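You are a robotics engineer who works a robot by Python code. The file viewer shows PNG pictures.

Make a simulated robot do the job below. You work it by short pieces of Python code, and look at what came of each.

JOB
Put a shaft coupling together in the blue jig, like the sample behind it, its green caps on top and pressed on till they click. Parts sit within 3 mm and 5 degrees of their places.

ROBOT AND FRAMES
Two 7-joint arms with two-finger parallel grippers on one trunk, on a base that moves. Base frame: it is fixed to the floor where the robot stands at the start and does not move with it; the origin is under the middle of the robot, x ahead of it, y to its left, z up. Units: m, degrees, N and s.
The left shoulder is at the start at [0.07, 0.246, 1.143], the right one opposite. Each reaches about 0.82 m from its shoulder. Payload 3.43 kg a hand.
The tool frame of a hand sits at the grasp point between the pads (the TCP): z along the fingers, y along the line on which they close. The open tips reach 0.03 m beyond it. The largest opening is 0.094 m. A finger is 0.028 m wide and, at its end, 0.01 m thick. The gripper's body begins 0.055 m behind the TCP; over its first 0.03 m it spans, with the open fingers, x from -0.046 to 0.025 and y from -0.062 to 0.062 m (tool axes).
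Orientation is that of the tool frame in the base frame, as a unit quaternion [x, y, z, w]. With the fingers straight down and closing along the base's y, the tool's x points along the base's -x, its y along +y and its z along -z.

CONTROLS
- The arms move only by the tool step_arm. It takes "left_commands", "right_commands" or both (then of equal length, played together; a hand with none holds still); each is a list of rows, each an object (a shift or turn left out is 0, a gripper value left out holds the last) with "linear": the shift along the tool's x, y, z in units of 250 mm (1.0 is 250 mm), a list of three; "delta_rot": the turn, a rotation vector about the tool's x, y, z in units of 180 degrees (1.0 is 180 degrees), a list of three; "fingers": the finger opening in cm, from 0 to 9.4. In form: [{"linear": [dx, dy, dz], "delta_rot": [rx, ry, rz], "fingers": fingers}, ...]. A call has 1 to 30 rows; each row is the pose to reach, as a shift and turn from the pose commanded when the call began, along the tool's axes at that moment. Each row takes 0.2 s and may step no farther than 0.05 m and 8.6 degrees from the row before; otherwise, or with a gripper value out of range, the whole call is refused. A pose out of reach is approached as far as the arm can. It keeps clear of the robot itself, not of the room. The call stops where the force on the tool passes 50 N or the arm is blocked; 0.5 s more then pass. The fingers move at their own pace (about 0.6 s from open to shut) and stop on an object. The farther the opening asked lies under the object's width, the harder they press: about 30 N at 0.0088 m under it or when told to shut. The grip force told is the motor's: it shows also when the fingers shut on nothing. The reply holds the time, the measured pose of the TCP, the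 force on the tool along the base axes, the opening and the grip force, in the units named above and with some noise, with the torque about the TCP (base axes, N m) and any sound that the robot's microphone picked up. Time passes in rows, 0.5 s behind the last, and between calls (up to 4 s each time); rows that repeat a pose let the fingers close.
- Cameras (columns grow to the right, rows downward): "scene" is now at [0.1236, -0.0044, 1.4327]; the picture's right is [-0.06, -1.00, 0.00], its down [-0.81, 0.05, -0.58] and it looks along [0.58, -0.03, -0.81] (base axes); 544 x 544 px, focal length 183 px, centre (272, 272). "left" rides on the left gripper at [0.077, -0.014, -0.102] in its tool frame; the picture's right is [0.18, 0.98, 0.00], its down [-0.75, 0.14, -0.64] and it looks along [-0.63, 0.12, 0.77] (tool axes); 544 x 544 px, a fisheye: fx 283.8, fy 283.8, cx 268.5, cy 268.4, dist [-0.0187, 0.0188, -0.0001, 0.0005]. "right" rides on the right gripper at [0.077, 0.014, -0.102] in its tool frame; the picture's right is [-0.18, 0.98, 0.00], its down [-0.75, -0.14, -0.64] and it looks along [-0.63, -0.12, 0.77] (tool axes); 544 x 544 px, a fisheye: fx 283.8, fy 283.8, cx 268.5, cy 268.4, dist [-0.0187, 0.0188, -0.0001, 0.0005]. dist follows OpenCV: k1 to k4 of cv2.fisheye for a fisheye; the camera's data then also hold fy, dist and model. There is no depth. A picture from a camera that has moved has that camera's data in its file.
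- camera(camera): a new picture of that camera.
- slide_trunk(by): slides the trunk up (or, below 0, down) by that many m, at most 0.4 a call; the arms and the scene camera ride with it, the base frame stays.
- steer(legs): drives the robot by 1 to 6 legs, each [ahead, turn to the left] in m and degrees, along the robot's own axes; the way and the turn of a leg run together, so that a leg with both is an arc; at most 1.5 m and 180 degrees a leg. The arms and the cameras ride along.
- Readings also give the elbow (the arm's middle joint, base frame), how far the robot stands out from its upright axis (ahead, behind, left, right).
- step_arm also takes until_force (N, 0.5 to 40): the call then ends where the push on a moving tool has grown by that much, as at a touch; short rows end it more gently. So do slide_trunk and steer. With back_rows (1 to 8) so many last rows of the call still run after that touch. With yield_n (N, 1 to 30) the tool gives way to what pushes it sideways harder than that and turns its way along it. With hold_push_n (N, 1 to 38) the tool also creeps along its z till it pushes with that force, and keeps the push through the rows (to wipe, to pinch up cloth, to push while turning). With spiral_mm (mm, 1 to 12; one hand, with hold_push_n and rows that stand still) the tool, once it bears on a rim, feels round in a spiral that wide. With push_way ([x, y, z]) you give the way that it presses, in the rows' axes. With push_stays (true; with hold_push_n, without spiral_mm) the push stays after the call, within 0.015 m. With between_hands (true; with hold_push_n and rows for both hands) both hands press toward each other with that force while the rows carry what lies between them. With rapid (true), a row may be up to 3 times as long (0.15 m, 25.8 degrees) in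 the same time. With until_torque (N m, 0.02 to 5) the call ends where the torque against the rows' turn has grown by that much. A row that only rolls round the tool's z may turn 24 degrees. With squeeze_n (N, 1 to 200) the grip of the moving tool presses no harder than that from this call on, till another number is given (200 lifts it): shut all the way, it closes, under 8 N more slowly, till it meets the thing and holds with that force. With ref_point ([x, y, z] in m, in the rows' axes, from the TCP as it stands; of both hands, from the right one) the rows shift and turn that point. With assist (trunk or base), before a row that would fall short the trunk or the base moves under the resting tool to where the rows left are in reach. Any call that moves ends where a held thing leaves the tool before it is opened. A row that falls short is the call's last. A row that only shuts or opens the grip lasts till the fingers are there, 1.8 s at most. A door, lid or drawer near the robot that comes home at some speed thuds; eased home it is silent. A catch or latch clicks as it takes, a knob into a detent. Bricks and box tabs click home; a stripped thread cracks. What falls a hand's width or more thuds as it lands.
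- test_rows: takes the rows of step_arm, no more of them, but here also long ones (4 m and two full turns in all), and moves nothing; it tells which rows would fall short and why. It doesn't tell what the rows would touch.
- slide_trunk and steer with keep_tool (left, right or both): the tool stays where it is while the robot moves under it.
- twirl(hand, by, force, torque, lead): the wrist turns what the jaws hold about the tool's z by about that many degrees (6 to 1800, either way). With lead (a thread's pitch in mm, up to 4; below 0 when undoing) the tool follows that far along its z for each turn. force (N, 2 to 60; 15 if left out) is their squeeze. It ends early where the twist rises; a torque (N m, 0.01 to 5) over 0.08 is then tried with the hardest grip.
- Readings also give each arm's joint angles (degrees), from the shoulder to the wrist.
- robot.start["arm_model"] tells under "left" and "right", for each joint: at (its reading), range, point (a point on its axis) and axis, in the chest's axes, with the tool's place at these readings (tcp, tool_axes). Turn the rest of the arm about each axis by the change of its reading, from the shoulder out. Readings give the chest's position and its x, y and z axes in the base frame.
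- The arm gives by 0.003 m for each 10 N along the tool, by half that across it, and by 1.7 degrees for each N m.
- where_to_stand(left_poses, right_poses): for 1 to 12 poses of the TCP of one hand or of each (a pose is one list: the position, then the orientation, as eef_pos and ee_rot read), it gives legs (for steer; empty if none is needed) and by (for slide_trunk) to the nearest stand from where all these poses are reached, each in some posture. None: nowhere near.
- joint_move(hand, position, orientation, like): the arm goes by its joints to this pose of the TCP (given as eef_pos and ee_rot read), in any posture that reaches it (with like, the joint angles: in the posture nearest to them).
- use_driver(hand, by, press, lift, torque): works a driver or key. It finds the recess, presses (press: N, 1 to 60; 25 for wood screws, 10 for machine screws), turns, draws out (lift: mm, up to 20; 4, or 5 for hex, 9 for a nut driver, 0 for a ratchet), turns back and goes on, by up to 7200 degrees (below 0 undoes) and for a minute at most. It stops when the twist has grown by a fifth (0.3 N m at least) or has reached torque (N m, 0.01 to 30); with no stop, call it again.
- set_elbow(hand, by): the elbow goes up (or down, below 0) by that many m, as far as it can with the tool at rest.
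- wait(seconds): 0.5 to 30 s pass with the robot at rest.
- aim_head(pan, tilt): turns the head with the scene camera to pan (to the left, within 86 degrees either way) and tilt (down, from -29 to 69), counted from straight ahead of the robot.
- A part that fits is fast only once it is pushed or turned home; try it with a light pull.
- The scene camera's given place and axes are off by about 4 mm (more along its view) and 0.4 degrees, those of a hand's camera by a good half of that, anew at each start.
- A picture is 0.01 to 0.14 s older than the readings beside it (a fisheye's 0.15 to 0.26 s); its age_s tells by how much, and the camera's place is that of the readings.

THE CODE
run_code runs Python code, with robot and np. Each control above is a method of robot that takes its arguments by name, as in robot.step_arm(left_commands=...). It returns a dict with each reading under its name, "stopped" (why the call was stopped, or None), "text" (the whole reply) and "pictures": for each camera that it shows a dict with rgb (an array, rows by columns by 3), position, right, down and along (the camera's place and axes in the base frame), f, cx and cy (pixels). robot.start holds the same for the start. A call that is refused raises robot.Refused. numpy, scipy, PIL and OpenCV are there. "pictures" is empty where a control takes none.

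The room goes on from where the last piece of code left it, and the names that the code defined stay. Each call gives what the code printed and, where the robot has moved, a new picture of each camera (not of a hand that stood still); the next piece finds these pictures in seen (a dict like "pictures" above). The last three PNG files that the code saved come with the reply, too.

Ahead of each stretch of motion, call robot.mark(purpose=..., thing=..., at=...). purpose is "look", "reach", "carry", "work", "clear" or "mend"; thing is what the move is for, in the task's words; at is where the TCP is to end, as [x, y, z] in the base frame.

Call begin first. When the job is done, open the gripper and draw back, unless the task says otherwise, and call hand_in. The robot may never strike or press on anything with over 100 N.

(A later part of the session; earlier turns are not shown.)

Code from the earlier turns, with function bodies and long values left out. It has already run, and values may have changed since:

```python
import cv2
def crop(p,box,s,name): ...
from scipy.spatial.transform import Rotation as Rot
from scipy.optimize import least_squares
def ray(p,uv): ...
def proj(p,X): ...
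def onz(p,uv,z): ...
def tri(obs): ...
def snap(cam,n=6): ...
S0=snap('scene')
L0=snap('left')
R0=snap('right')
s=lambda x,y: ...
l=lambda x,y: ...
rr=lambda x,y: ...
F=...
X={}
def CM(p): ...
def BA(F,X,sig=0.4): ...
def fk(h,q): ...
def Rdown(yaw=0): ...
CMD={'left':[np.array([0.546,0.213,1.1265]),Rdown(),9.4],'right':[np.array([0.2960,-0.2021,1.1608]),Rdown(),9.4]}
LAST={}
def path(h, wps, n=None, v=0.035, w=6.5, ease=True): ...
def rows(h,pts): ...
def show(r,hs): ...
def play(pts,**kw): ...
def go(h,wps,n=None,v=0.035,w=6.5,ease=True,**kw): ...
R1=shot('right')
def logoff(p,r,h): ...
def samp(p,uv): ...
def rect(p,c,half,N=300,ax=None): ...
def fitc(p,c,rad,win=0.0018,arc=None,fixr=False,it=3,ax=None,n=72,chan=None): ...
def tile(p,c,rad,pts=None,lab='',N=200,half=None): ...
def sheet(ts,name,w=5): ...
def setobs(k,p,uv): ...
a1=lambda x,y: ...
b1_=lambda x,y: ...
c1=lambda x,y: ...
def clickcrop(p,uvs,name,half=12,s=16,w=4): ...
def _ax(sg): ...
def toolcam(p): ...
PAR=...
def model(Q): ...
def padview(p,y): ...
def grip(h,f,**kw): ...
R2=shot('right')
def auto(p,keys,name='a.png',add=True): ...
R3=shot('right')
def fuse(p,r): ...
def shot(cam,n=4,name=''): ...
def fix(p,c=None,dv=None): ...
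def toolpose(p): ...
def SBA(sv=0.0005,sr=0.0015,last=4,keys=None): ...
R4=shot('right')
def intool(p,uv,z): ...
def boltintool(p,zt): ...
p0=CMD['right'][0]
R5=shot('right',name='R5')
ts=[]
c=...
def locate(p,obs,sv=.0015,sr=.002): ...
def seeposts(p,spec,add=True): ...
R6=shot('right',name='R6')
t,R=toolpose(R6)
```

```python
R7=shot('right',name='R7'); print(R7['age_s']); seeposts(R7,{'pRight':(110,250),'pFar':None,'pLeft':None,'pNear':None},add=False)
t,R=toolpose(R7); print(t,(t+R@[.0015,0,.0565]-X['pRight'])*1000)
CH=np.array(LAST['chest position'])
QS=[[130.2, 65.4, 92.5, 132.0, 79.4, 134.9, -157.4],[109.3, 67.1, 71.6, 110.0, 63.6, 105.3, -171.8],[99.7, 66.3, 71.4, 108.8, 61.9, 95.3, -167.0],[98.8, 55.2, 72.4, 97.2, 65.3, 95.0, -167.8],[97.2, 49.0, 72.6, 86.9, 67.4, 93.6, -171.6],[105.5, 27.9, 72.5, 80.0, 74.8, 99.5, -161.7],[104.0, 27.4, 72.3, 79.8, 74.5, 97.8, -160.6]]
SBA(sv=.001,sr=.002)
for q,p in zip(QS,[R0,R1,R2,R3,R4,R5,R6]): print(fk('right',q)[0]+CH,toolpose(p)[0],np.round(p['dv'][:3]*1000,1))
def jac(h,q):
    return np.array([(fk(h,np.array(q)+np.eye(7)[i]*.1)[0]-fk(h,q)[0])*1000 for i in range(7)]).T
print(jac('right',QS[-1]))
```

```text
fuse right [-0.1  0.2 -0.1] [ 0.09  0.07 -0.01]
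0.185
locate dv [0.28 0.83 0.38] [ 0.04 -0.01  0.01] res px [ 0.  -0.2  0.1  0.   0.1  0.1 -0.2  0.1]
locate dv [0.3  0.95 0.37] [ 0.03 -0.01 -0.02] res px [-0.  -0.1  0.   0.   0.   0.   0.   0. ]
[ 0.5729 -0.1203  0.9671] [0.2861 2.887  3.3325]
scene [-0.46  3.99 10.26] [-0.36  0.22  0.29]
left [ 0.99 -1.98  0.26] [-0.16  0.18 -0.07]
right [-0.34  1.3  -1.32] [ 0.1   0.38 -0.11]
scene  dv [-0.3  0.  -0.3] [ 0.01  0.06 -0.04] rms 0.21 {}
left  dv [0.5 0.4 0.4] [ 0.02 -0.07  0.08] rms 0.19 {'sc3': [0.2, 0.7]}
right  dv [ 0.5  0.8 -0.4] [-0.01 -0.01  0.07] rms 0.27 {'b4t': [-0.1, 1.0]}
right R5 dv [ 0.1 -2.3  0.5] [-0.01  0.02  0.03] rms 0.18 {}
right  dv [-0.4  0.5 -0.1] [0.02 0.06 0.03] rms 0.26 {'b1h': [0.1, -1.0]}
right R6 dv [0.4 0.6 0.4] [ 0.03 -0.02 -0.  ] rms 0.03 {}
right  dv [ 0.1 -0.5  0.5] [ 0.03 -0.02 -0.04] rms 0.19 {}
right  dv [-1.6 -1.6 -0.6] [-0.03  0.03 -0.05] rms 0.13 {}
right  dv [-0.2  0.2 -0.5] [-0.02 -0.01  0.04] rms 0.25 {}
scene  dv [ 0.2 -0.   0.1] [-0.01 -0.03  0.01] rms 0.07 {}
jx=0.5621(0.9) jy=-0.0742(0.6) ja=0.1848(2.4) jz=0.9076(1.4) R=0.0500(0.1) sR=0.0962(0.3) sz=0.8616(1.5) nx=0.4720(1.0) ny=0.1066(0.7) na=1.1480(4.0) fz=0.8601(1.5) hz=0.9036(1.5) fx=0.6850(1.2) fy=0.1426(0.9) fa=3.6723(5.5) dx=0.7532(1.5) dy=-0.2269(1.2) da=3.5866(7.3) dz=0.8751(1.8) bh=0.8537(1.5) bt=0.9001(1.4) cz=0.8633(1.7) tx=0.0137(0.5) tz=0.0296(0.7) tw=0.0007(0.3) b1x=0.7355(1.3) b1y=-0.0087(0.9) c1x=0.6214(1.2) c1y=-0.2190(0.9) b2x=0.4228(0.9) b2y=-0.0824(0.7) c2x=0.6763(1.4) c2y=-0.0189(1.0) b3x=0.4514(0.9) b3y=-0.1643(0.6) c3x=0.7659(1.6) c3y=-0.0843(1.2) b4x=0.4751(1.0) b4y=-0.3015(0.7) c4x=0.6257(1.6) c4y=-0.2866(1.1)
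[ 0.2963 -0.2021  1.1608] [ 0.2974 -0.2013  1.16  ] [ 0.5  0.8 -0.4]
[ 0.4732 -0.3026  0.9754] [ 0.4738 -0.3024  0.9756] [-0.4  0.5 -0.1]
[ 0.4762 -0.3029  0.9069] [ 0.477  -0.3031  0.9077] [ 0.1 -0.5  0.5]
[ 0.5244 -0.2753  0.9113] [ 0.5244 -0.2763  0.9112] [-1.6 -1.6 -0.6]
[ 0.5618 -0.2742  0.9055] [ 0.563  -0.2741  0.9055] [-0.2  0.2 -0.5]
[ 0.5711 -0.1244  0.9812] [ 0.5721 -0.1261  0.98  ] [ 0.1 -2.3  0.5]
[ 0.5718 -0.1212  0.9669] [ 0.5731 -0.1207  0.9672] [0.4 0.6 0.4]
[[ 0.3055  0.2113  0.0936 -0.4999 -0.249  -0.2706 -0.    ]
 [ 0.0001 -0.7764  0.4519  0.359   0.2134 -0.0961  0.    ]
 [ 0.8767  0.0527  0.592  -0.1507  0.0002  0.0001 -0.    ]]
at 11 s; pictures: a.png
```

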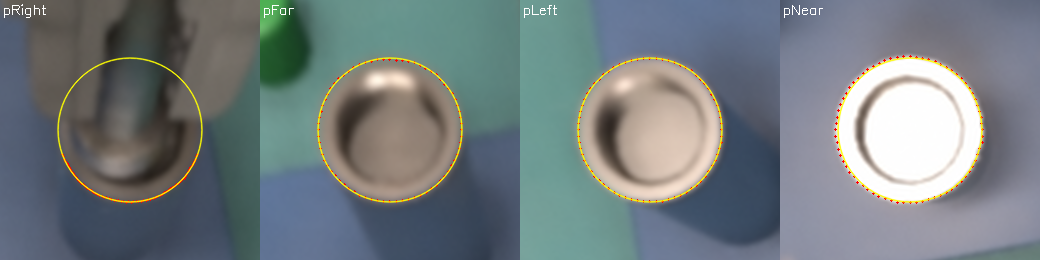

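```python
def go(h,wps,n=None,v=0.035,w=6.5,ease=True,hold=0,**kw):
    pts=path(h,wps,n,v,w,ease); return play({h:pts+[pts[-1]]*hold},**kw)
R_=CMD['right'][1]
pts=[(np.array([0.5716,-0.1235,z]),R_,0.) for z in (0.9665,0.966,0.965,0.9635,0.962,0.9605,0.9595,0.9585,0.9575)]
r=play({'right':pts},until_force=3)
print(r['text'].split('\n')[0:2])
R8=shot('right',name='R8'); seeposts(R8,{'pRight':(110,250),'pFar':None,'pLeft':None,'pNear':None})
t,R=toolpose(R8); print(t,(t+R@[.0015,0,.0565]-X['pRight'])*1000, boltintool(R8,.0524)[0])
L3=shot('left'); crop(L3,(0,100,80,190),10,'b.png')
```

```text
t 13.3 stopped: stopped in row 7 (right hand): the force on the tool changed by as much as was asked; the commanded pose now lies on the row's line, as far along as the tool got {}
right pos [0.5734, -0.1244, 0.9627] err mm [0. 0. 0.] rot err [0. 0. 0.] F [1.7, -1.2, 0.0] M [-0.05, -0.04, -0.01] w 0.0108 14.0 q [103.8, 27.9, 72.1, 80.3, 74.3, 97.2, -160.3] elb [0.3328, -0.3594, 1.2021]
['time_s: 13.3', 'left_eef_pos: [0.548, 0.2136, 1.1255]']
fuse right [ 0.  -1.1 -0.8] [-0.03 -0.04  0.06]
locate dv [ 0.26  0.48 -1.69] [0.01 0.   0.05] res px [ 0.2 -0.   0.  -0.   0.   0.1 -0.2 -0. ]
locate dv [ 0.24  0.48 -1.83] [0.03 0.   0.02] res px [ 0.1 -0.1  0.  -0.   0.1  0.1 -0.2  0.1]
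[ 0.5736 -0.1233  0.9613] [ 1.0394  0.1117 -2.8541] [0.0035 0.0001 0.0524]
fuse left [ 0.9 -0.6 -1.9] [-0.02 -0.12  0.1 ]
at 13 s; pictures: scene, right, a.png, b.png
```

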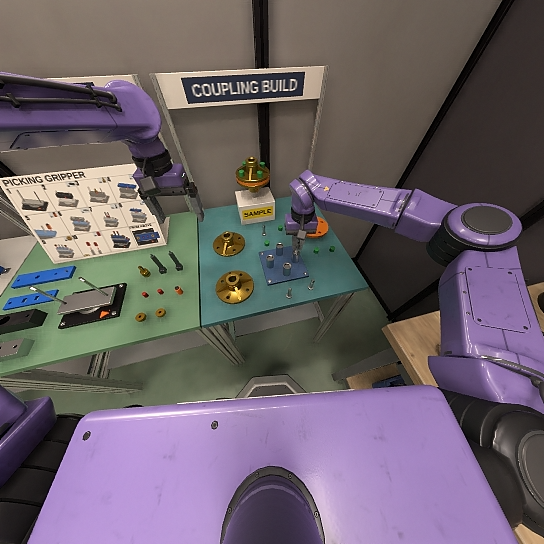

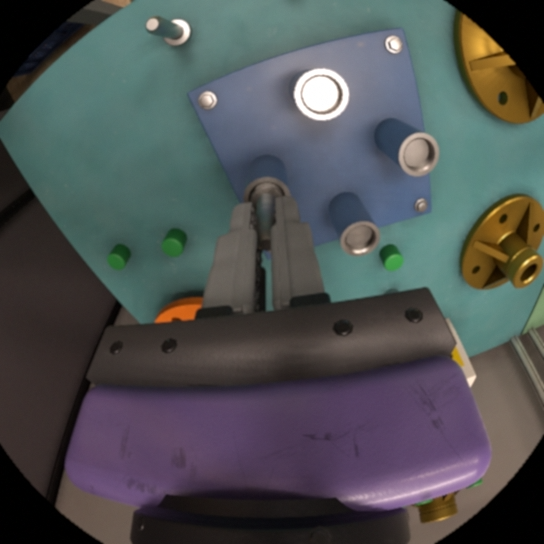

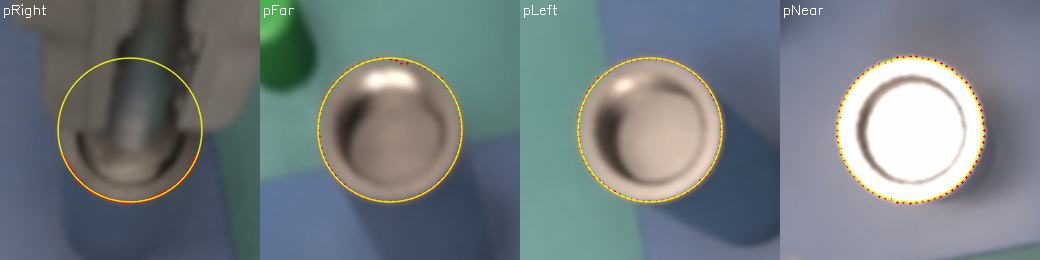

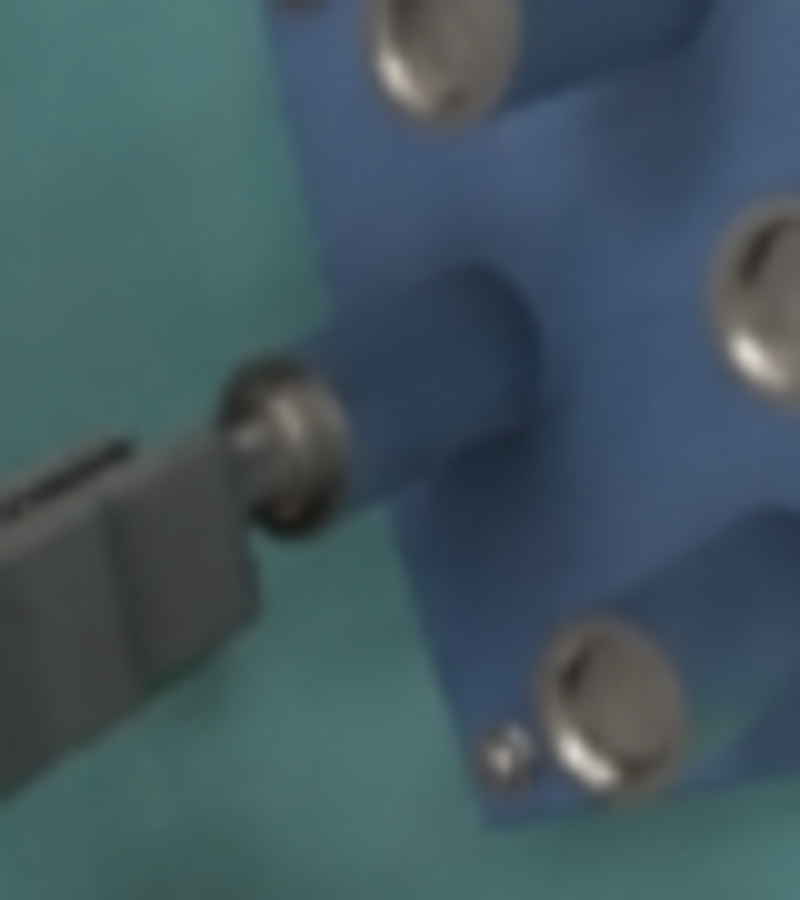

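```python
def play(pts,**kw):
    r=robot.step_arm(**{h+'_commands':rows(h,p) for h,p in pts.items()},**kw)
    for h,p in pts.items():
        if r['stopped']:
            m=np.array(r[h+'_eef_pos']); Q=[CMD[h][0]]+[x[0] for x in p]; best=None
            for i in range(len(p)):
                d=Q[i+1]-Q[i]; u=np.clip((m-Q[i])@d/max(d@d,1e-12),0,1); c=Q[i]+u*d; e=np.linalg.norm(c-m)
                if best is None or e<best[0]: best=(e,c,i)
            CMD[h]=[best[1],p[best[2]][1],p[best[2]][2]]
        else: CMD[h]=list(p[-1])
    LAST.clear(); LAST.update(r); show(r,pts)
    extra=[l for l in r['text'].split('\n') if not l.startswith(('time_s','left_','right_','trunk travel','robot x','stands out','chest','head pan'))]
    if extra: print(extra)
    return r
CMD['right']=[np.array([0.5727,-0.1232,0.9622]),Rdown(),0.]
def release_then(h,f,wps,hold=1,**kw):
    p,R,f0=CMD[h]; CMD[h]=[p,R,f]; pts=path(h,wps,**kw); CMD[h]=[p,R,f0]
    return [(p,R,f)]+pts+[pts[-1]]*hold
p0=CMD['right'][0]
robot.mark(purpose='clear',thing='bolt',at=[float(p0[0]),float(p0[1]),1.0])
r=play({'right':[(p0,Rdown(),3.2)]})
b=X['b3t']
robot.mark(purpose='reach',thing='bolt',at=[float(b[0]),float(b[1]),0.907])
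r=go('right',[(p0+[0,0,.035],None,None),([p0[0]-.05,p0[1]-.017,0.997],None,None),([b[0],b[1],0.945],None,None)],hold=1)
R9=shot('right',name='R9')
sheet([tile(R9,X['b3h'],.01,N=400),tile(R9,X['b3t'],.0035,N=400),tile(R9,X['pRight'],.0147,N=400)],'a.png')
```

```text
t 13.9 stopped: None {}
right pos [0.5712, -0.1253, 0.9639] err mm [-1.5 -2.1  1.7] rot err [ 0.   -0.23  0.23] F [0.2, -0.6, 0.4] M [0.03, 0.01, -0.02] w 0.0315 0.0 q [103.9, 27.9, 72.2, 80.3, 74.3, 97.3, -160.3] elb [0.3331, -0.3572, 1.1946]
["right joints allow a turn about the tool's z of: [360.0, -10.0]"]
t 16.2 stopped: None {}
right pos [0.449, -0.1645, 0.9461] err mm [-2.4 -0.2  1.1] rot err [ 0.   -0.23  0.11] F [-0.1, -0.7, -0.9] M [-0.02, -0.03, -0.01] w 0.0315 0.1 q [108.1, 48.6, 69.1, 114.9, 69.6, 93.9, -145.0] elb [0.2745, -0.4451, 1.1992]
["right joints allow a turn about the tool's z of: [360.0, -30.0]"]
fuse right [-0.8  0.5  0.1] [ 0.11  0.06 -0.04]
at 16 s; pictures: scene, right, a.png
```

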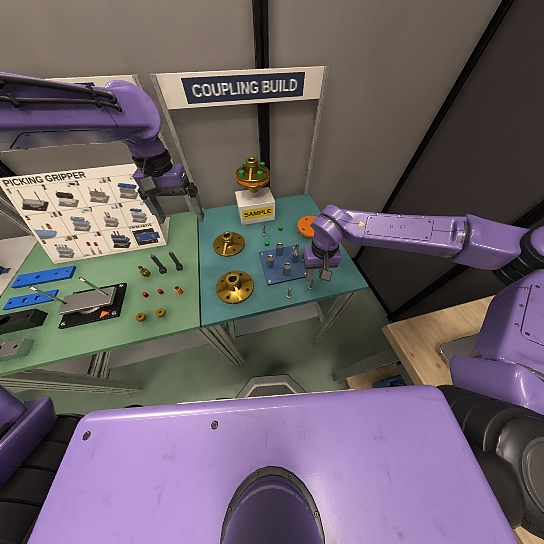

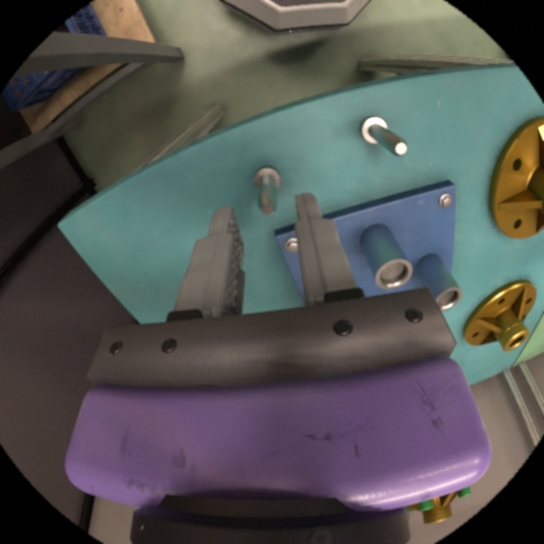

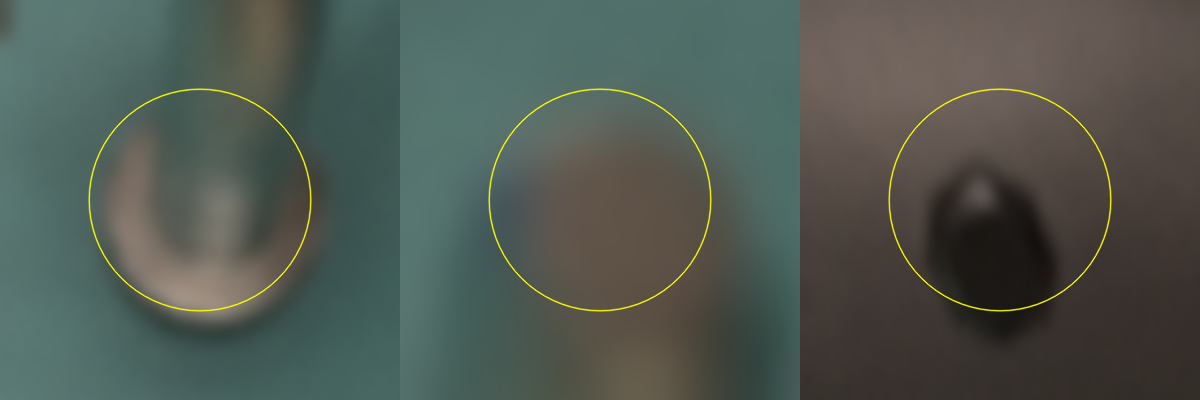

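```python
def rebase(p,g=0.7,gr=0.5):
    h=p['cam']; t,R=toolpose(p); CMD[h][0]=CMD[h][0]+g*(t-CMD[h][0])
    CMD[h][1]=Rot.from_rotvec(gr*Rot.from_matrix(R@CMD[h][1].T).as_rotvec()).as_matrix()@CMD[h][1]
def seebolt(p,c0):
    d=np.array(c0)-fix(p)['position']; a=np.degrees(np.arctan2(d[1],d[0]))
    c,rd,pts=fitc(p,c0,.01,arc=(a+65,a+295),chan=(-1,0.5,0),fixr=True,win=.003); return c,tile(p,c,rd,pts,N=300)
def pickbolt(p,k):
    c,im=seebolt(p,X[k]); print('bolt',c,(c-X[k])*1000); assert np.linalg.norm(c-X[k])<.004
    rebase(p,0.9); g=np.array([c[0],c[1],0.907])
    pts=path('right',[(g,Rdown(),2.6)],v=0.02); pts+=[(g,Rdown(),2.6),(g,Rdown(),0.)]
    r=play({'right':pts},squeeze_n=15); q=shot('right'); 
    assert 0.008<r['right_gripper_width']<0.013
    return q
R10=pickbolt(R9,'b3h'); seeposts(R10,{'pNear':(20,330)},add=False)
zt=toolpose(R10)[0][2]-PAR['bh']; print(toolpose(R10)[0]); cb,im=boltintool(R10,zt); print(cb)
t=X['pLeft']+[cb[0],0,0]
robot.mark(purpose='carry',thing='bolt',at=[float(t[0]),float(t[1]),0.962])
p0=CMD['right'][0]
r=go('right',[(p0+[0.003,0.005,0.045],None,None),([0.485,-0.11,0.985],None,None),([0.53,-0.05,0.983],None,None),([t[0],t[1],0.969],None,None)],hold=1)
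R11=shot('right',name='R11'); seeposts(R11,{'pLeft':(110,250),'pFar':None,'pNear':None})
cb,im=boltintool(R11,zt); t,R=toolpose(R11); print(cb,t,(t+R@[cb[0],0,zt+.0035]-X['pLeft'])*1000)
sheet([im,tile(R11,X['pRight'],.0147,N=400),tile(R11,X['pRight']+[0,0,.0465],.0035,N=400)],'b.png')
```

```text
bolt [ 0.4507 -0.1657  0.8537] [-0.7053 -1.4266  0.    ]
t 18.5 stopped: None {}
right pos [0.4503, -0.166, 0.9066] err mm [-0.4 -0.3 -0.4] rot err [0.   0.11 0.23] F [-1.1, 0.5, 0.5] M [-0.01, 0.02, 0.02] w 0.0105 15.1 q [102.6, 48.2, 68.6, 113.9, 66.3, 90.3, -143.1] elb [0.28, -0.4434, 1.1794]
["right joints allow a turn about the tool's z of: [360.0, -30.0]"]
fuse right [ 0.  -0.1 -0.1] [ 0.01 -0.04  0.02]
locate dv [ 0.89 -2.09  0.19] [-0.01 -0.01 -0.02] res px [-0.  0.]
locate dv [ 0.86 -2.05  0.17] [-0.01 -0.01 -0.02] res px [-0.  0.]
[ 0.4512 -0.1681  0.9068]
[-0.0002  0.      0.0531]
t 21.2 stopped: None {}
right pos [0.5548, -0.0238, 0.9688] err mm [ 2.1  1.3 -0.2] rot err [0.   0.11 0.11] F [-0.1, 0.1, -0.5] M [-0.06, 0.02, -0.04] w 0.0105 15.3 q [103.3, 14.0, 74.0, 74.4, 76.2, 97.9, -152.6] elb [0.3525, -0.2858, 1.2008]
["right joints allow a turn about the tool's z of: [360.0, -20.0]"]
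fuse right [-0.3 -0.3  0.6] [ 0.04  0.01 -0.07]
locate dv [-0.86  0.22  0.82] [-0.01 -0.05 -0.05] res px [ 0.  -0.4 -0.5  1.6  0.2  0. ]
locate dv [-0.66  0.13  0.42] [-0.    0.01  0.06] res px [-0.1 -0.   0.3  0.  -0.1 -0. ]
[0.0028 0.     0.0531] [ 0.5543 -0.0235  0.9689] [-1.5608  1.6271  4.6688]
at 21 s; pictures: scene, right, a.png, b.png
```

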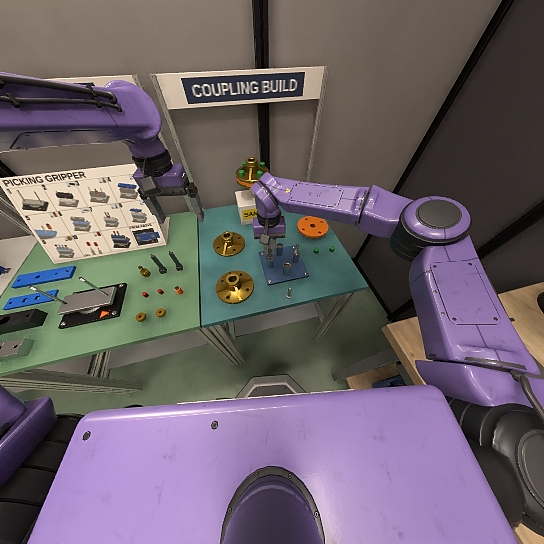

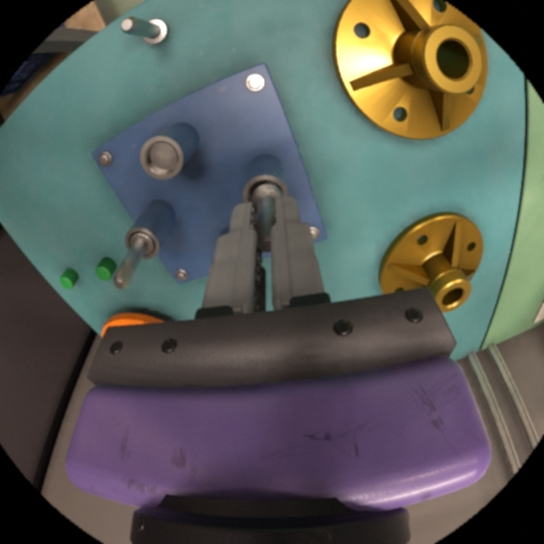

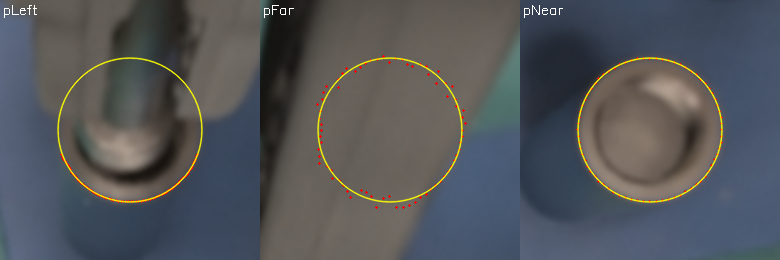

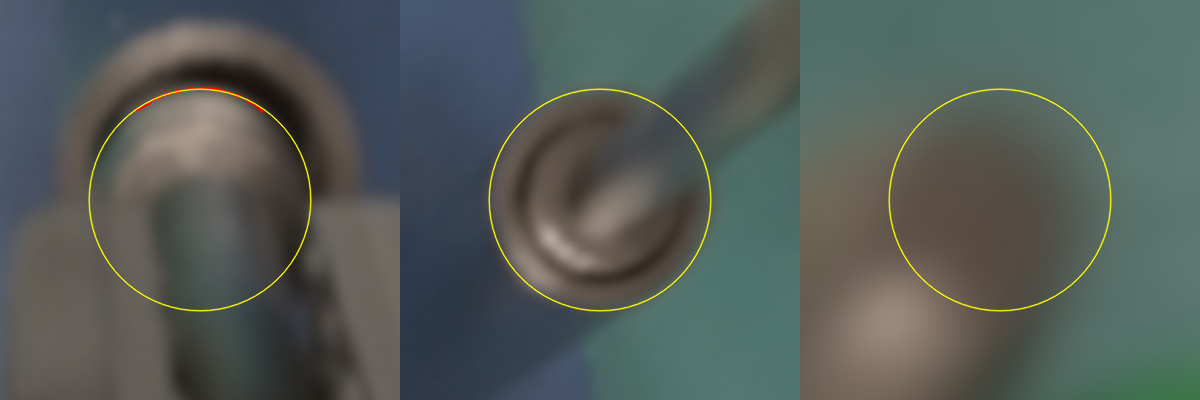

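```python
def delobs(k,p): F[k]=[o for o in F[k] if o[0] is not p]
delobs('pFar',R11); seeposts(R11,{'pLeft':(110,250),'pRight':(0,270),'pNear':None})
t,R=toolpose(R11); e=t+R@[0.0005,0,zt+.0035]-X['pLeft']; print(e*1000)
def lower(h,e,depth,first=0.001,step=0.0015,f=4):
    p,R,fg=CMD[h]; p=p-np.array([e[0],e[1],0]); zs=[first/2,first]+list(np.arange(first+step,depth+1e-6,step))
    return play({h:[(p-[0,0,z],R,fg) for z in zs]},until_force=f)
r=lower('right',e,e[2]+.005,first=.002)
R12=shot('right',name='R12'); seeposts(R12,{'pLeft':(110,250),'pRight':(0,270),'pNear':None},add=False)
cb,im=boltintool(R12,zt); t,R=toolpose(R12); print(cb,t,(t+R@[0.0005,0,zt+.0035]-X['pLeft'])*1000)
L3=shot('left'); crop(L3,(0,90,120,190),8,'b.png')
```

```text
locate dv [-0.51  0.01 -0.  ] [0.   0.02 0.04] res px [ 0.1 -0.   0.2 -0.  -0.2  0. ]
locate dv [-0.53 -0.   -0.04] [-0.    0.02  0.05] res px [ 0.  -0.1  0.2  0.  -0.2  0. ]
[0.8396 1.5026 4.1933]
t 22.8 stopped: None {}
right pos [0.5541, -0.0253, 0.9618] err mm [2.2 1.3 0.8] rot err [0.   0.11 0.23] F [-0.7, 0.2, 0.2] M [0.0, 0.03, -0.03] w 0.0105 14.1 q [102.7, 14.5, 73.8, 75.2, 75.9, 97.0, -152.0] elb [0.3527, -0.2932, 1.1984]
["right joints allow a turn about the tool's z of: [360.0, -20.0]"]
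fuse right [ 0.1 -0.6  0.4] [0.03 0.17 0.07]
locate dv [ 0.01 -0.39  0.19] [-0.01  0.01  0.04] res px [ 0.  -0.1  0.1 -0.  -0.1  0.1]
locate dv [ 0.02 -0.41  0.19] [-0.01  0.01  0.04] res px [ 0.  -0.   0.1  0.  -0.1  0. ]
[-0.0002 -0.0003  0.0531] [ 0.5541 -0.0254  0.9618] [ 0.6309 -0.3021 -2.4586]
fuse left [ 1.6 -0.2 -0.2] [-0.05 -0.05  0.2 ]
at 23 s; pictures: scene, right, a.png, b.png
```

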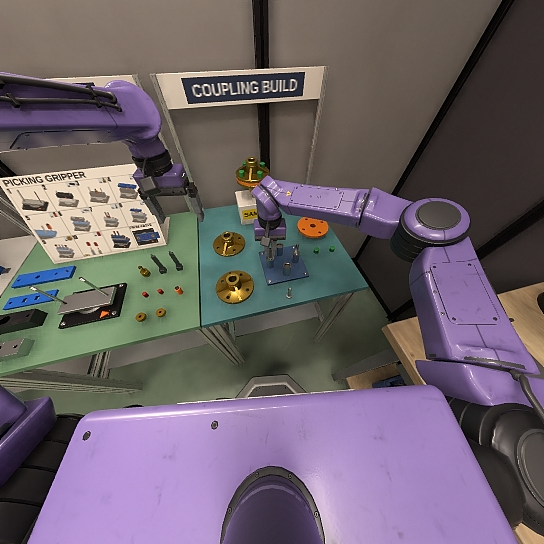

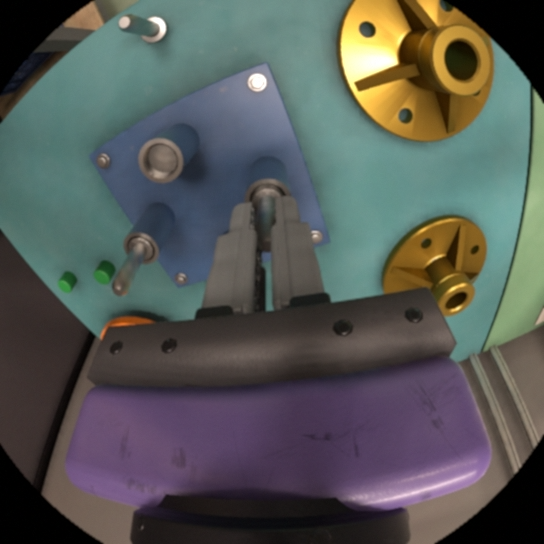

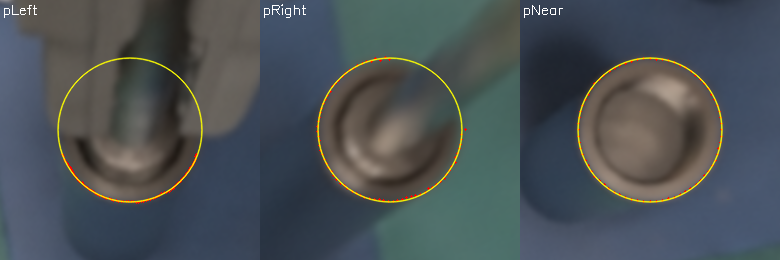

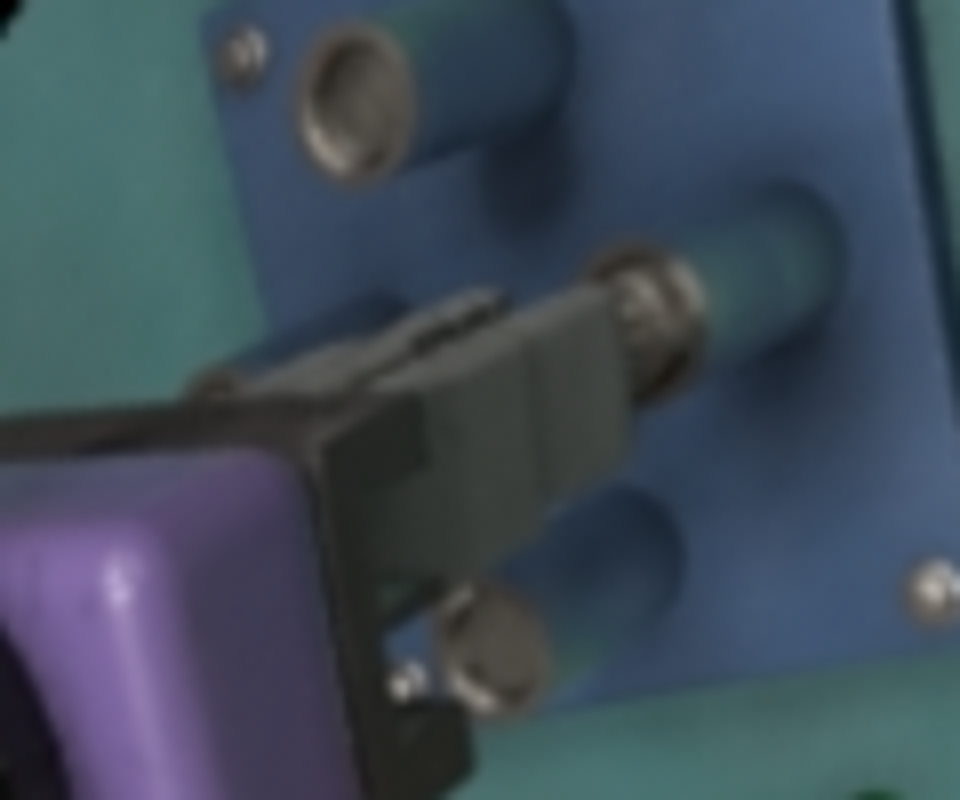

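```python
p0=CMD['right'][0]
robot.mark(purpose='clear',thing='bolt',at=[float(p0[0]),float(p0[1]),1.0])
r=play({'right':[(p0-[0,0,.0005],Rdown(),3.2)]})
b=X['b2t']
robot.mark(purpose='reach',thing='bolt',at=[float(b[0]),float(b[1]),0.907])
r=go('right',[(p0+[0,0,.035],None,None),([p0[0]-.05,p0[1]-.022,0.997],None,None),([b[0],b[1],0.945],None,None)],hold=1)
R13=shot('right',name='R13')
L3=shot('left')
sheet([tile(R13,X['b2h'],.01,N=400),tile(R13,X['b2t'],.0035,N=400),tile(L3,X['pLeft'],.0147,N=400)],'a.png')
```

```text
t 23.5 stopped: None {}
right pos [0.5526, -0.0254, 0.9612] err mm [0.7 1.2 0.7] rot err [ 0.11  0.   -0.23] F [0.2, -0.6, -0.1] M [-0.01, 0.0, -0.02] w 0.0317 0.1 q [102.5, 14.5, 73.8, 75.2, 75.9, 96.9, -151.5] elb [0.3527, -0.2932, 1.1984]
["right joints allow a turn about the tool's z of: [360.0, -20.0]"]
t 25.7 stopped: None {}
right pos [0.4238, -0.0807, 0.9452] err mm [1.  1.7 0.2] rot err [ 0.11  0.   -0.11] F [0.5, -0.6, -0.5] M [0.02, 0.04, 0.02] w 0.0317 0.0 q [104.8, 35.9, 73.9, 114.4, 69.9, 93.8, -132.0] elb [0.3141, -0.3945, 1.1978]
["right joints allow a turn about the tool's z of: [350.0, -40.0]"]
fuse right [ 0.4 -0.7 -0.6] [ 0.02  0.06 -0.04]
fuse left [ 1.6 -0.2 -0.1] [-0.05 -0.05  0.2 ]
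at 26 s; pictures: scene, right, a.png
```

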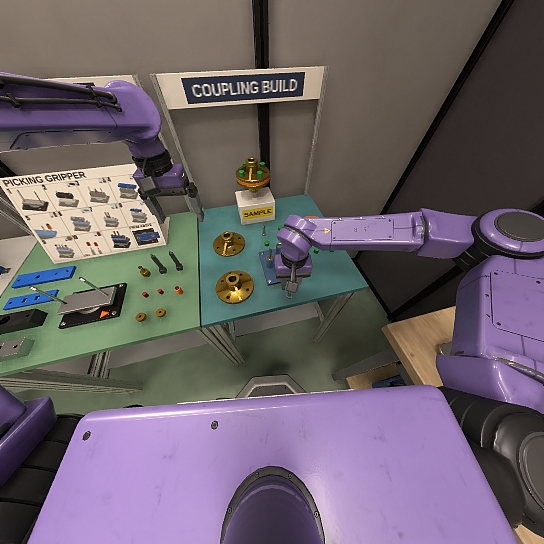

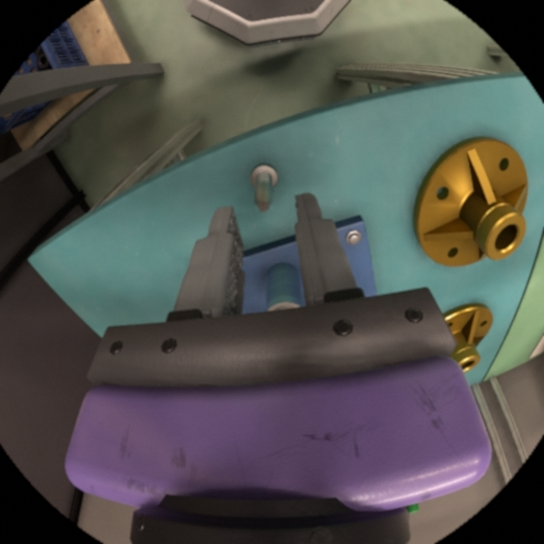

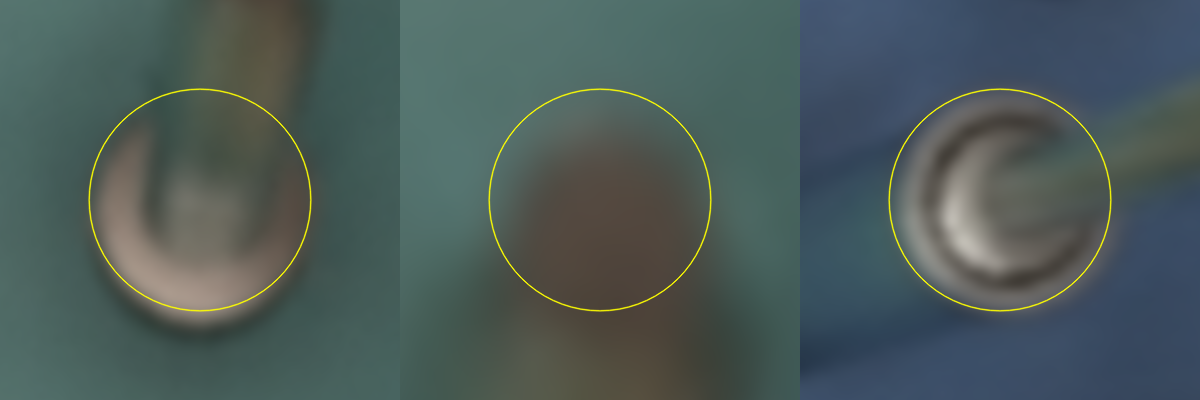

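```python
auto(R13,['hN2','hN3','hN4'],'c.png')
R14=pickbolt(R13,'b2h')
zt=toolpose(R14)[0][2]-PAR['bh']; print(toolpose(R14)[0]); cb,im=boltintool(R14,zt); print(cb); rebase(R14,.5)
t=X['pNear']+[cb[0],0,0]
robot.mark(purpose='carry',thing='bolt',at=[float(t[0]),float(t[1]),0.961])
p0=CMD['right'][0]
r=go('right',[(p0+[0.006,0,0.045],Rdown(),None),([0.47,t[1],0.978],None,None),([t[0],t[1],0.969],None,None)],hold=1)
R15=shot('right',name='R15'); seeposts(R15,{'pNear':(110,250),'pLeft':(70,340),'pRight':(20,290)})
t,R=toolpose(R15); e=t+R@[cb[0]+.0003,0,zt+.0035]-X['pNear']; print(t,e*1000)
```

```text
hN2 [-2.95 -0.76  0.  ]
hN3 [-2.44 -0.64  0.  ]
hN4 [-2.24 -1.17  0.  ]
bolt [ 0.422  -0.0829  0.8537] [-0.7962 -0.5314  0.    ]
t 27.8 stopped: None {}
right pos [0.422, -0.0848, 0.907] err mm [ 0.  -1.9  0. ] rot err [ 0.    0.   -0.23] F [0.3, -0.7, 0.6] M [0.0, 0.0, -0.01] w 0.0108 13.2 q [101.1, 35.7, 71.2, 114.2, 67.1, 89.7, -129.7] elb [0.3198, -0.3896, 1.1818]
["right joints allow a turn about the tool's z of: [360.0, -40.0]"]
fuse right [-0.7 -1.  -0.2] [-0.04 -0.08  0.04]
[ 0.4223 -0.0843  0.9071]
[-0.0012 -0.0004  0.0533]
t 29.6 stopped: None {}
right pos [0.5118, -0.0831, 0.9694] err mm [0.  0.3 0.4] rot err [ 0.    0.11 -0.23] F [0.7, -0.6, -0.9] M [-0.01, -0.01, 0.0] w 0.0109 12.5 q [105.7, 28.9, 73.6, 93.5, 74.1, 97.0, -147.8] elb [0.3324, -0.3606, 1.2071]
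["right joints allow a turn about the tool's z of: [360.0, -20.0]"]
fuse right [-0.2 -0.5  0.8] [-0.03 -0.2  -0.06]
locate dv [-0.75 -0.24  0.25] [ 0.03  0.03 -0.11] res px [ 0.1  0.2  0.2  0.1 -5.6 -1.2]
locate dv [-0.71 -0.25  0.23] [ 0.03  0.03 -0.11] res px [ 0.1  0.2  0.2  0.1 -0.9 -0.9]
[ 0.5111 -0.0832  0.9692] [-1.2162  0.2996  4.6785]
at 30 s; pictures: scene, right, c.png, a.png
```

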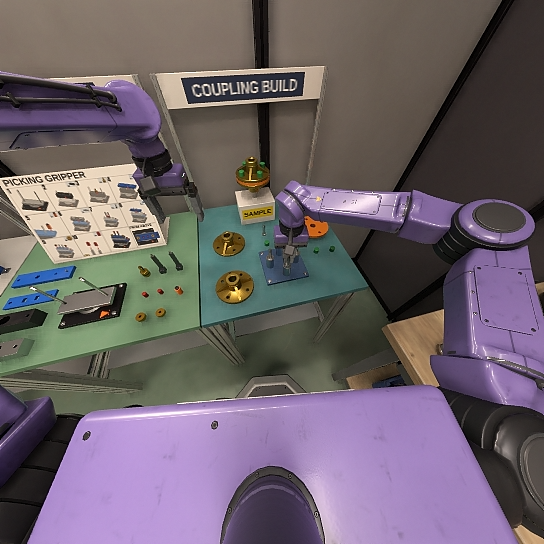

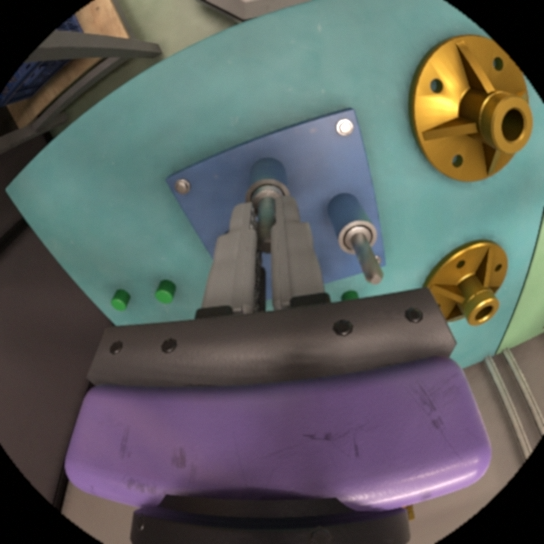

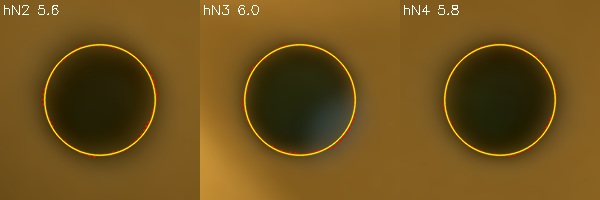

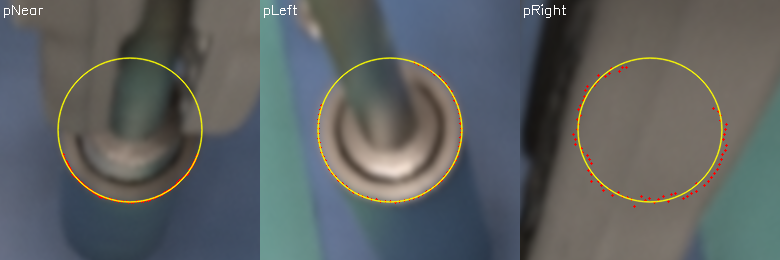

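```python
delobs('pRight',R15)
auto(R15,['hN2','hN3','hN4','hF1','hF2'],'c.png')
r=lower('right',[-.0015,.0002],.0097,first=.002)
R16=shot('right',name='R16'); seeposts(R16,{'pNear':(110,250),'pLeft':(70,340)},add=False)
t,R=toolpose(R16); e=t+R@[cb[0]+.0006,0,zt+.0035]-X['pNear']; print(t,e*1000)
```

```text
hN2 [ 0.1  -0.21  0.  ]
hN3 [ 0.18 -0.15  0.  ]
hN4 [ 0.36 -0.31  0.  ]
hF1 [ 0.5  -0.19  0.  ]
hF2 [0.89 0.2  0.  ]
t 31.4 stopped: stopped in row 7 (right hand): the force on the tool changed by as much as was asked; the commanded pose now lies on the row's line, as far along as the tool got {}
right pos [0.5125, -0.0837, 0.965] err mm [-0.8 -0.1  0. ] rot err [ 0.    0.46 -0.23] F [-2.2, 0.4, -1.1] M [0.01, 0.17, 0.02] w 0.0109 12.7 q [105.2, 28.6, 73.3, 93.0, 74.1, 96.5, -147.9] elb [0.3324, -0.3588, 1.2044]
["right joints allow a turn about the tool's z of: [360.0, -20.0]", "stopped in row 7 (right hand): the force on the tool changed by as much as was asked; the commanded pose now lies on the row's line, as far along as the tool got"]
fuse right [-0.9  0.4  0.4] [-0.   -0.02 -0.12]
locate dv [ 0.78  0.52 -2.  ] [-0.    0.01  0.01] res px [ 0.1  0.1 -0.1 -0.1]
locate dv [ 0.6   0.51 -2.  ] [ 0.    0.01 -0.01] res px [ 0.1  0.  -0.1 -0. ]
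[ 0.5136 -0.0834  0.9628] [ 0.7001  0.0117 -1.7069]
at 31 s; pictures: scene, right, c.png, a.png
```

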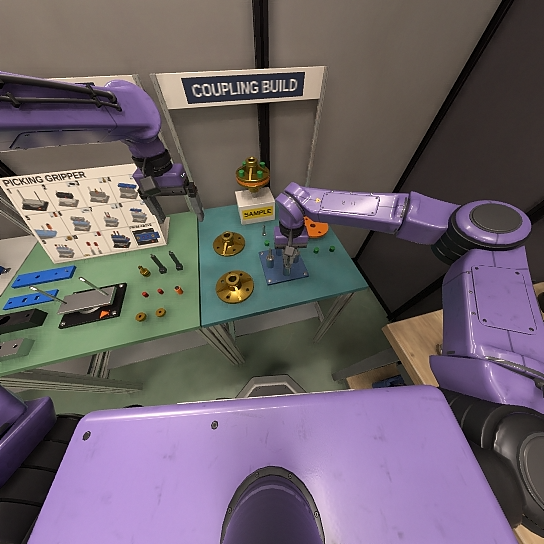

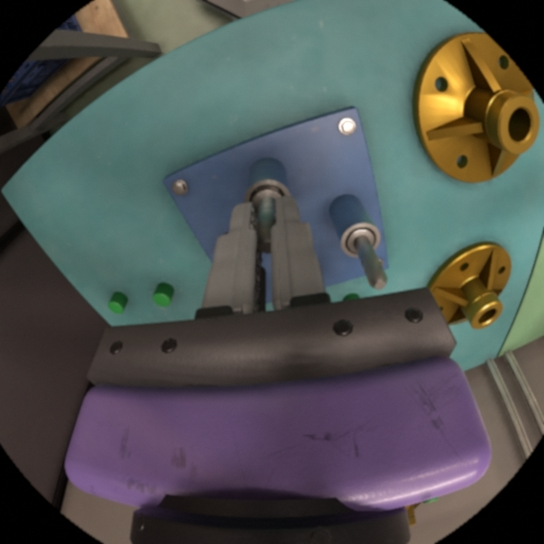

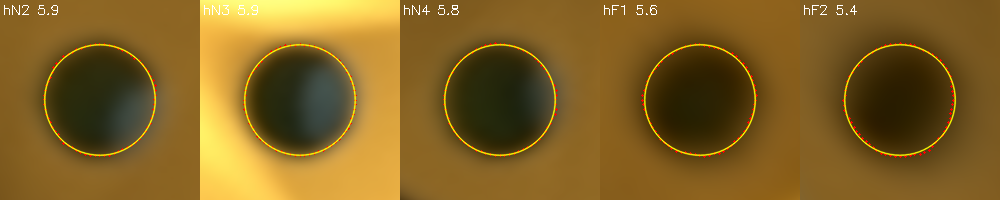

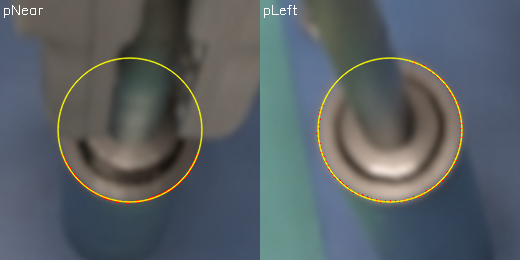

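```python
r=lower('right',[.0008,0],.0033,first=.001,step=.0011,f=6)
R16=shot('right',name='R16'); seeposts(R16,{'pNear':(110,250),'pLeft':(70,340)},add=False)
t,R=toolpose(R16); e=t+R@[cb[0]+.0006,0,zt+.0035]-X['pNear']; print(t,e*1000)
L3=shot('left'); crop(L3,(0,70,120,190),8,'b.png')
```

```text
t 32.7 stopped: None {}
right pos [0.5137, -0.0848, 0.9622] err mm [ 1.2 -1.2  0.4] rot err [ 0.11  0.23 -0.23] F [-1.8, 0.5, -0.3] M [0.04, 0.08, 0.01] w 0.0109 12.8 q [105.0, 28.9, 73.3, 93.4, 73.9, 96.1, -147.4] elb [0.3299, -0.3606, 1.2026]
["right joints allow a turn about the tool's z of: [360.0, -20.0]"]
fuse right [-0.  -0.4  0.4] [-0.02 -0.02 -0.04]
locate dv [-0.28  0.76  0.14] [ 0.02 -0.   -0.  ] res px [ 0.  -0.1  0.   0.1]
locate dv [-0.25  0.77  0.14] [ 0.02 -0.   -0.  ] res px [ 0. -0.  0.  0.]
[ 0.5135 -0.0838  0.9621] [ 0.8314 -0.2499 -2.3362]
fuse left [ 1.5 -0.1 -0.2] [-0.05 -0.05  0.2 ]
at 33 s; pictures: scene, a.png, b.png
```

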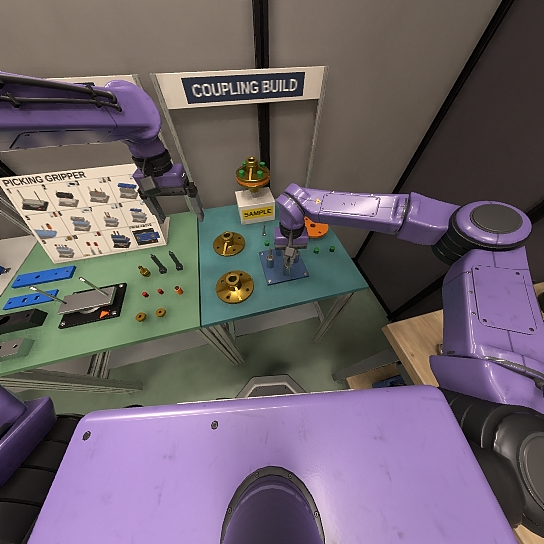

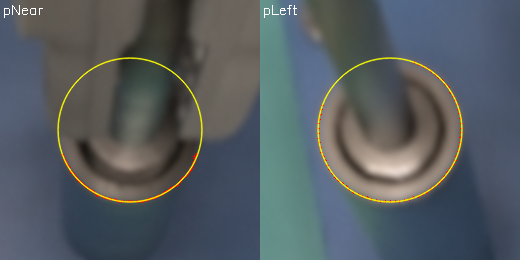

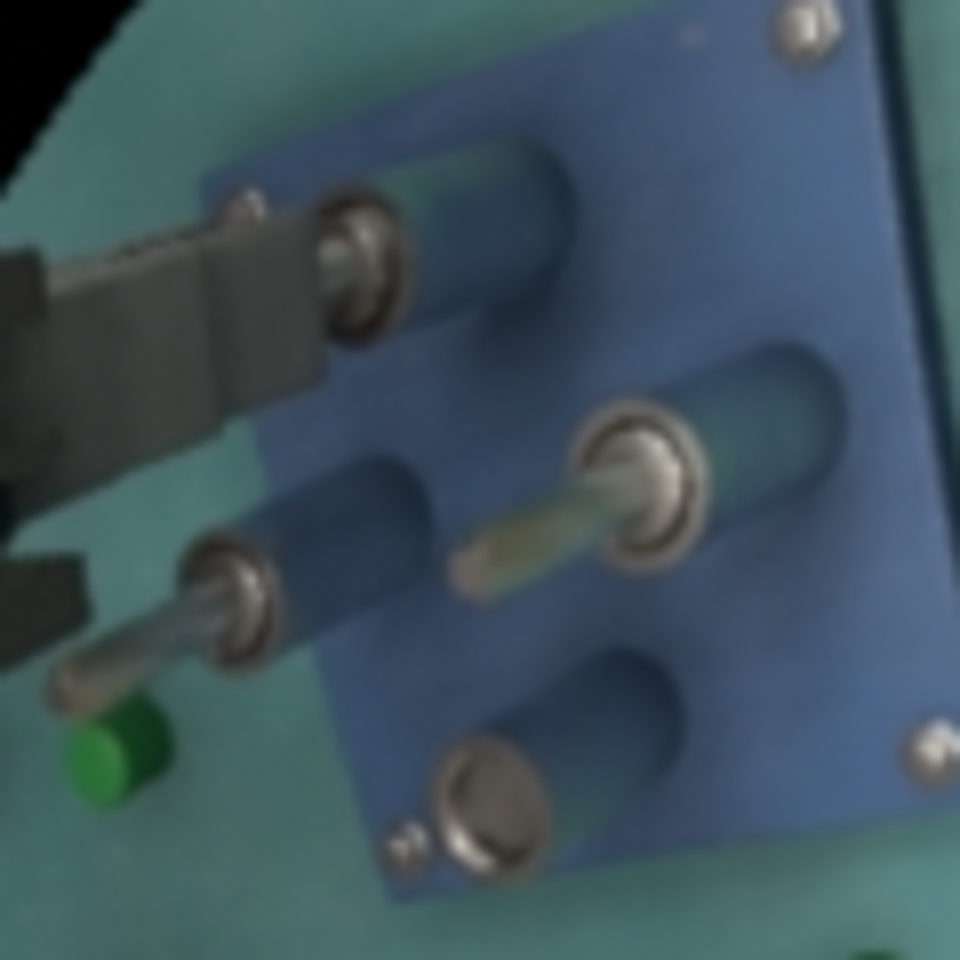

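```python
p0=CMD['right'][0]
robot.mark(purpose='clear',thing='bolt',at=[float(p0[0]),float(p0[1]),1.0])
p1=p0-[.0005,0,.0005]
r=play({'right':[(p1,CMD['right'][1],3.2)]})
r=go('right',[(p0+[0,0,.035],None,None),(p0+[0.03,0.005,.055],None,None),([0.60,-0.07,1.02],None,None)],hold=1)
R17=shot('right',name='R17'); S3=shot('scene')
def sideview(p,x,c=(0,0,-0.02),half=.08):
    N=961; im=rect(toolcam(p),[x,c[1],c[2]],half,N,(np.array([0,0,1.]),np.array([0,1.,0]))).copy(); k=(N-1)/2/half
    for v in np.arange(-.08,.081,.01):
        cv2.line(im,(int(480-v*k),0),(int(480-v*k),N),(255,255,0),1); cv2.line(im,(0,int(480-v*k)),(N,int(480-v*k)),(255,255,0),1)
        cv2.putText(im,'%d'%round((v+c[1])*1000),(int(482-v*k),12),0,.4,(255,255,255)); cv2.putText(im,'%d'%round((v+c[2])*1000),(2,int(478-v*k)),0,.4,(255,255,255))
    return im
sheet([sideview(R2,.0138)],'a.png')
im=rect(S0,[0.62,-0.1,0.850],0.35,1051).copy()
for v in np.arange(-.3,.31,.1):
    cv2.line(im,(int(525-v*1500),0),(int(525-v*1500),1050),(255,255,0),1); cv2.putText(im,'%.2f'%(v-.1),(int(527-v*1500),12),0,.45,(255,255,255))
    cv2.line(im,(0,int(525-(v-.02)*1500)),(1050,int(525-(v-.02)*1500)),(255,255,0),1); cv2.putText(im,'%.2f'%(v+.6),(2,int(522-(v-.02)*1500)),0,.45,(255,255,255))
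sheet([im],'b.png')
print(tri([(fix(R1),(176.5,153)),(fix(R2),(146.5,179.3)),(fix(R3),(91.5,126.5)),(fix(R9),(57.5,224.5)),(fix(R13),(28,260))]))
print(fitc(L0,X['dC'],.07,arc=(-60,30),chan=(-1,0,0),win=.004)[:2],fitc(S0,X['dC'],.07,chan=(-1,0,0),win=.005)[:2],fitc(L0,[PAR['nx'],PAR['ny'],PAR['fz']],.07,chan=(-1,0,0),win=.004)[:2])
```

```text
t 33.4 stopped: None {}
right pos [0.5128, -0.0858, 0.9614] err mm [ 0.8 -2.2  0.1] rot err [0.11 0.34 0.34] F [-0.5, -0.5, 0.4] M [0.02, 0.02, 0.0] w 0.0318 0.1 q [105.1, 29.1, 73.2, 93.7, 73.9, 96.0, -147.9] elb [0.3303, -0.3651, 1.2054]
["right joints allow a turn about the tool's z of: [360.0, -20.0]"]
t 35.1 stopped: None {}
right pos [0.5998, -0.0713, 1.0194] err mm [-0.2 -1.3 -0.6] rot err [0.23 0.46 0.23] F [0.2, -0.4, 0.3] M [-0.02, -0.04, -0.04] w 0.0318 0.0 q [107.6, 14.3, 72.1, 63.1, 78.8, 104.6, -167.8] elb [0.3457, -0.287, 1.2185]
["right joints allow a turn about the tool's z of: [350.0, 0.0]"]
fuse right [-1.   0.2 -0.1] [ 0.14  0.09 -0.13]
(array([ 0.4464, -0.3774,  0.8469]), [array([-0.95,  0.  ]), array([-0.24, -0.29]), array([ 0.69, -1.16]), array([1.17, 0.85]), array([-0.51,  0.06])])
(array([ 0.7551, -0.2282,  0.8751]), np.float64(0.0680605671994721)) (array([ 0.7523, -0.2273,  0.8751]), np.float64(0.06840668827288725)) (array([0.472 , 0.107 , 0.8601]), np.float64(0.06646443320742447))
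at 35 s; pictures: scene, right, a.png, b.png
```

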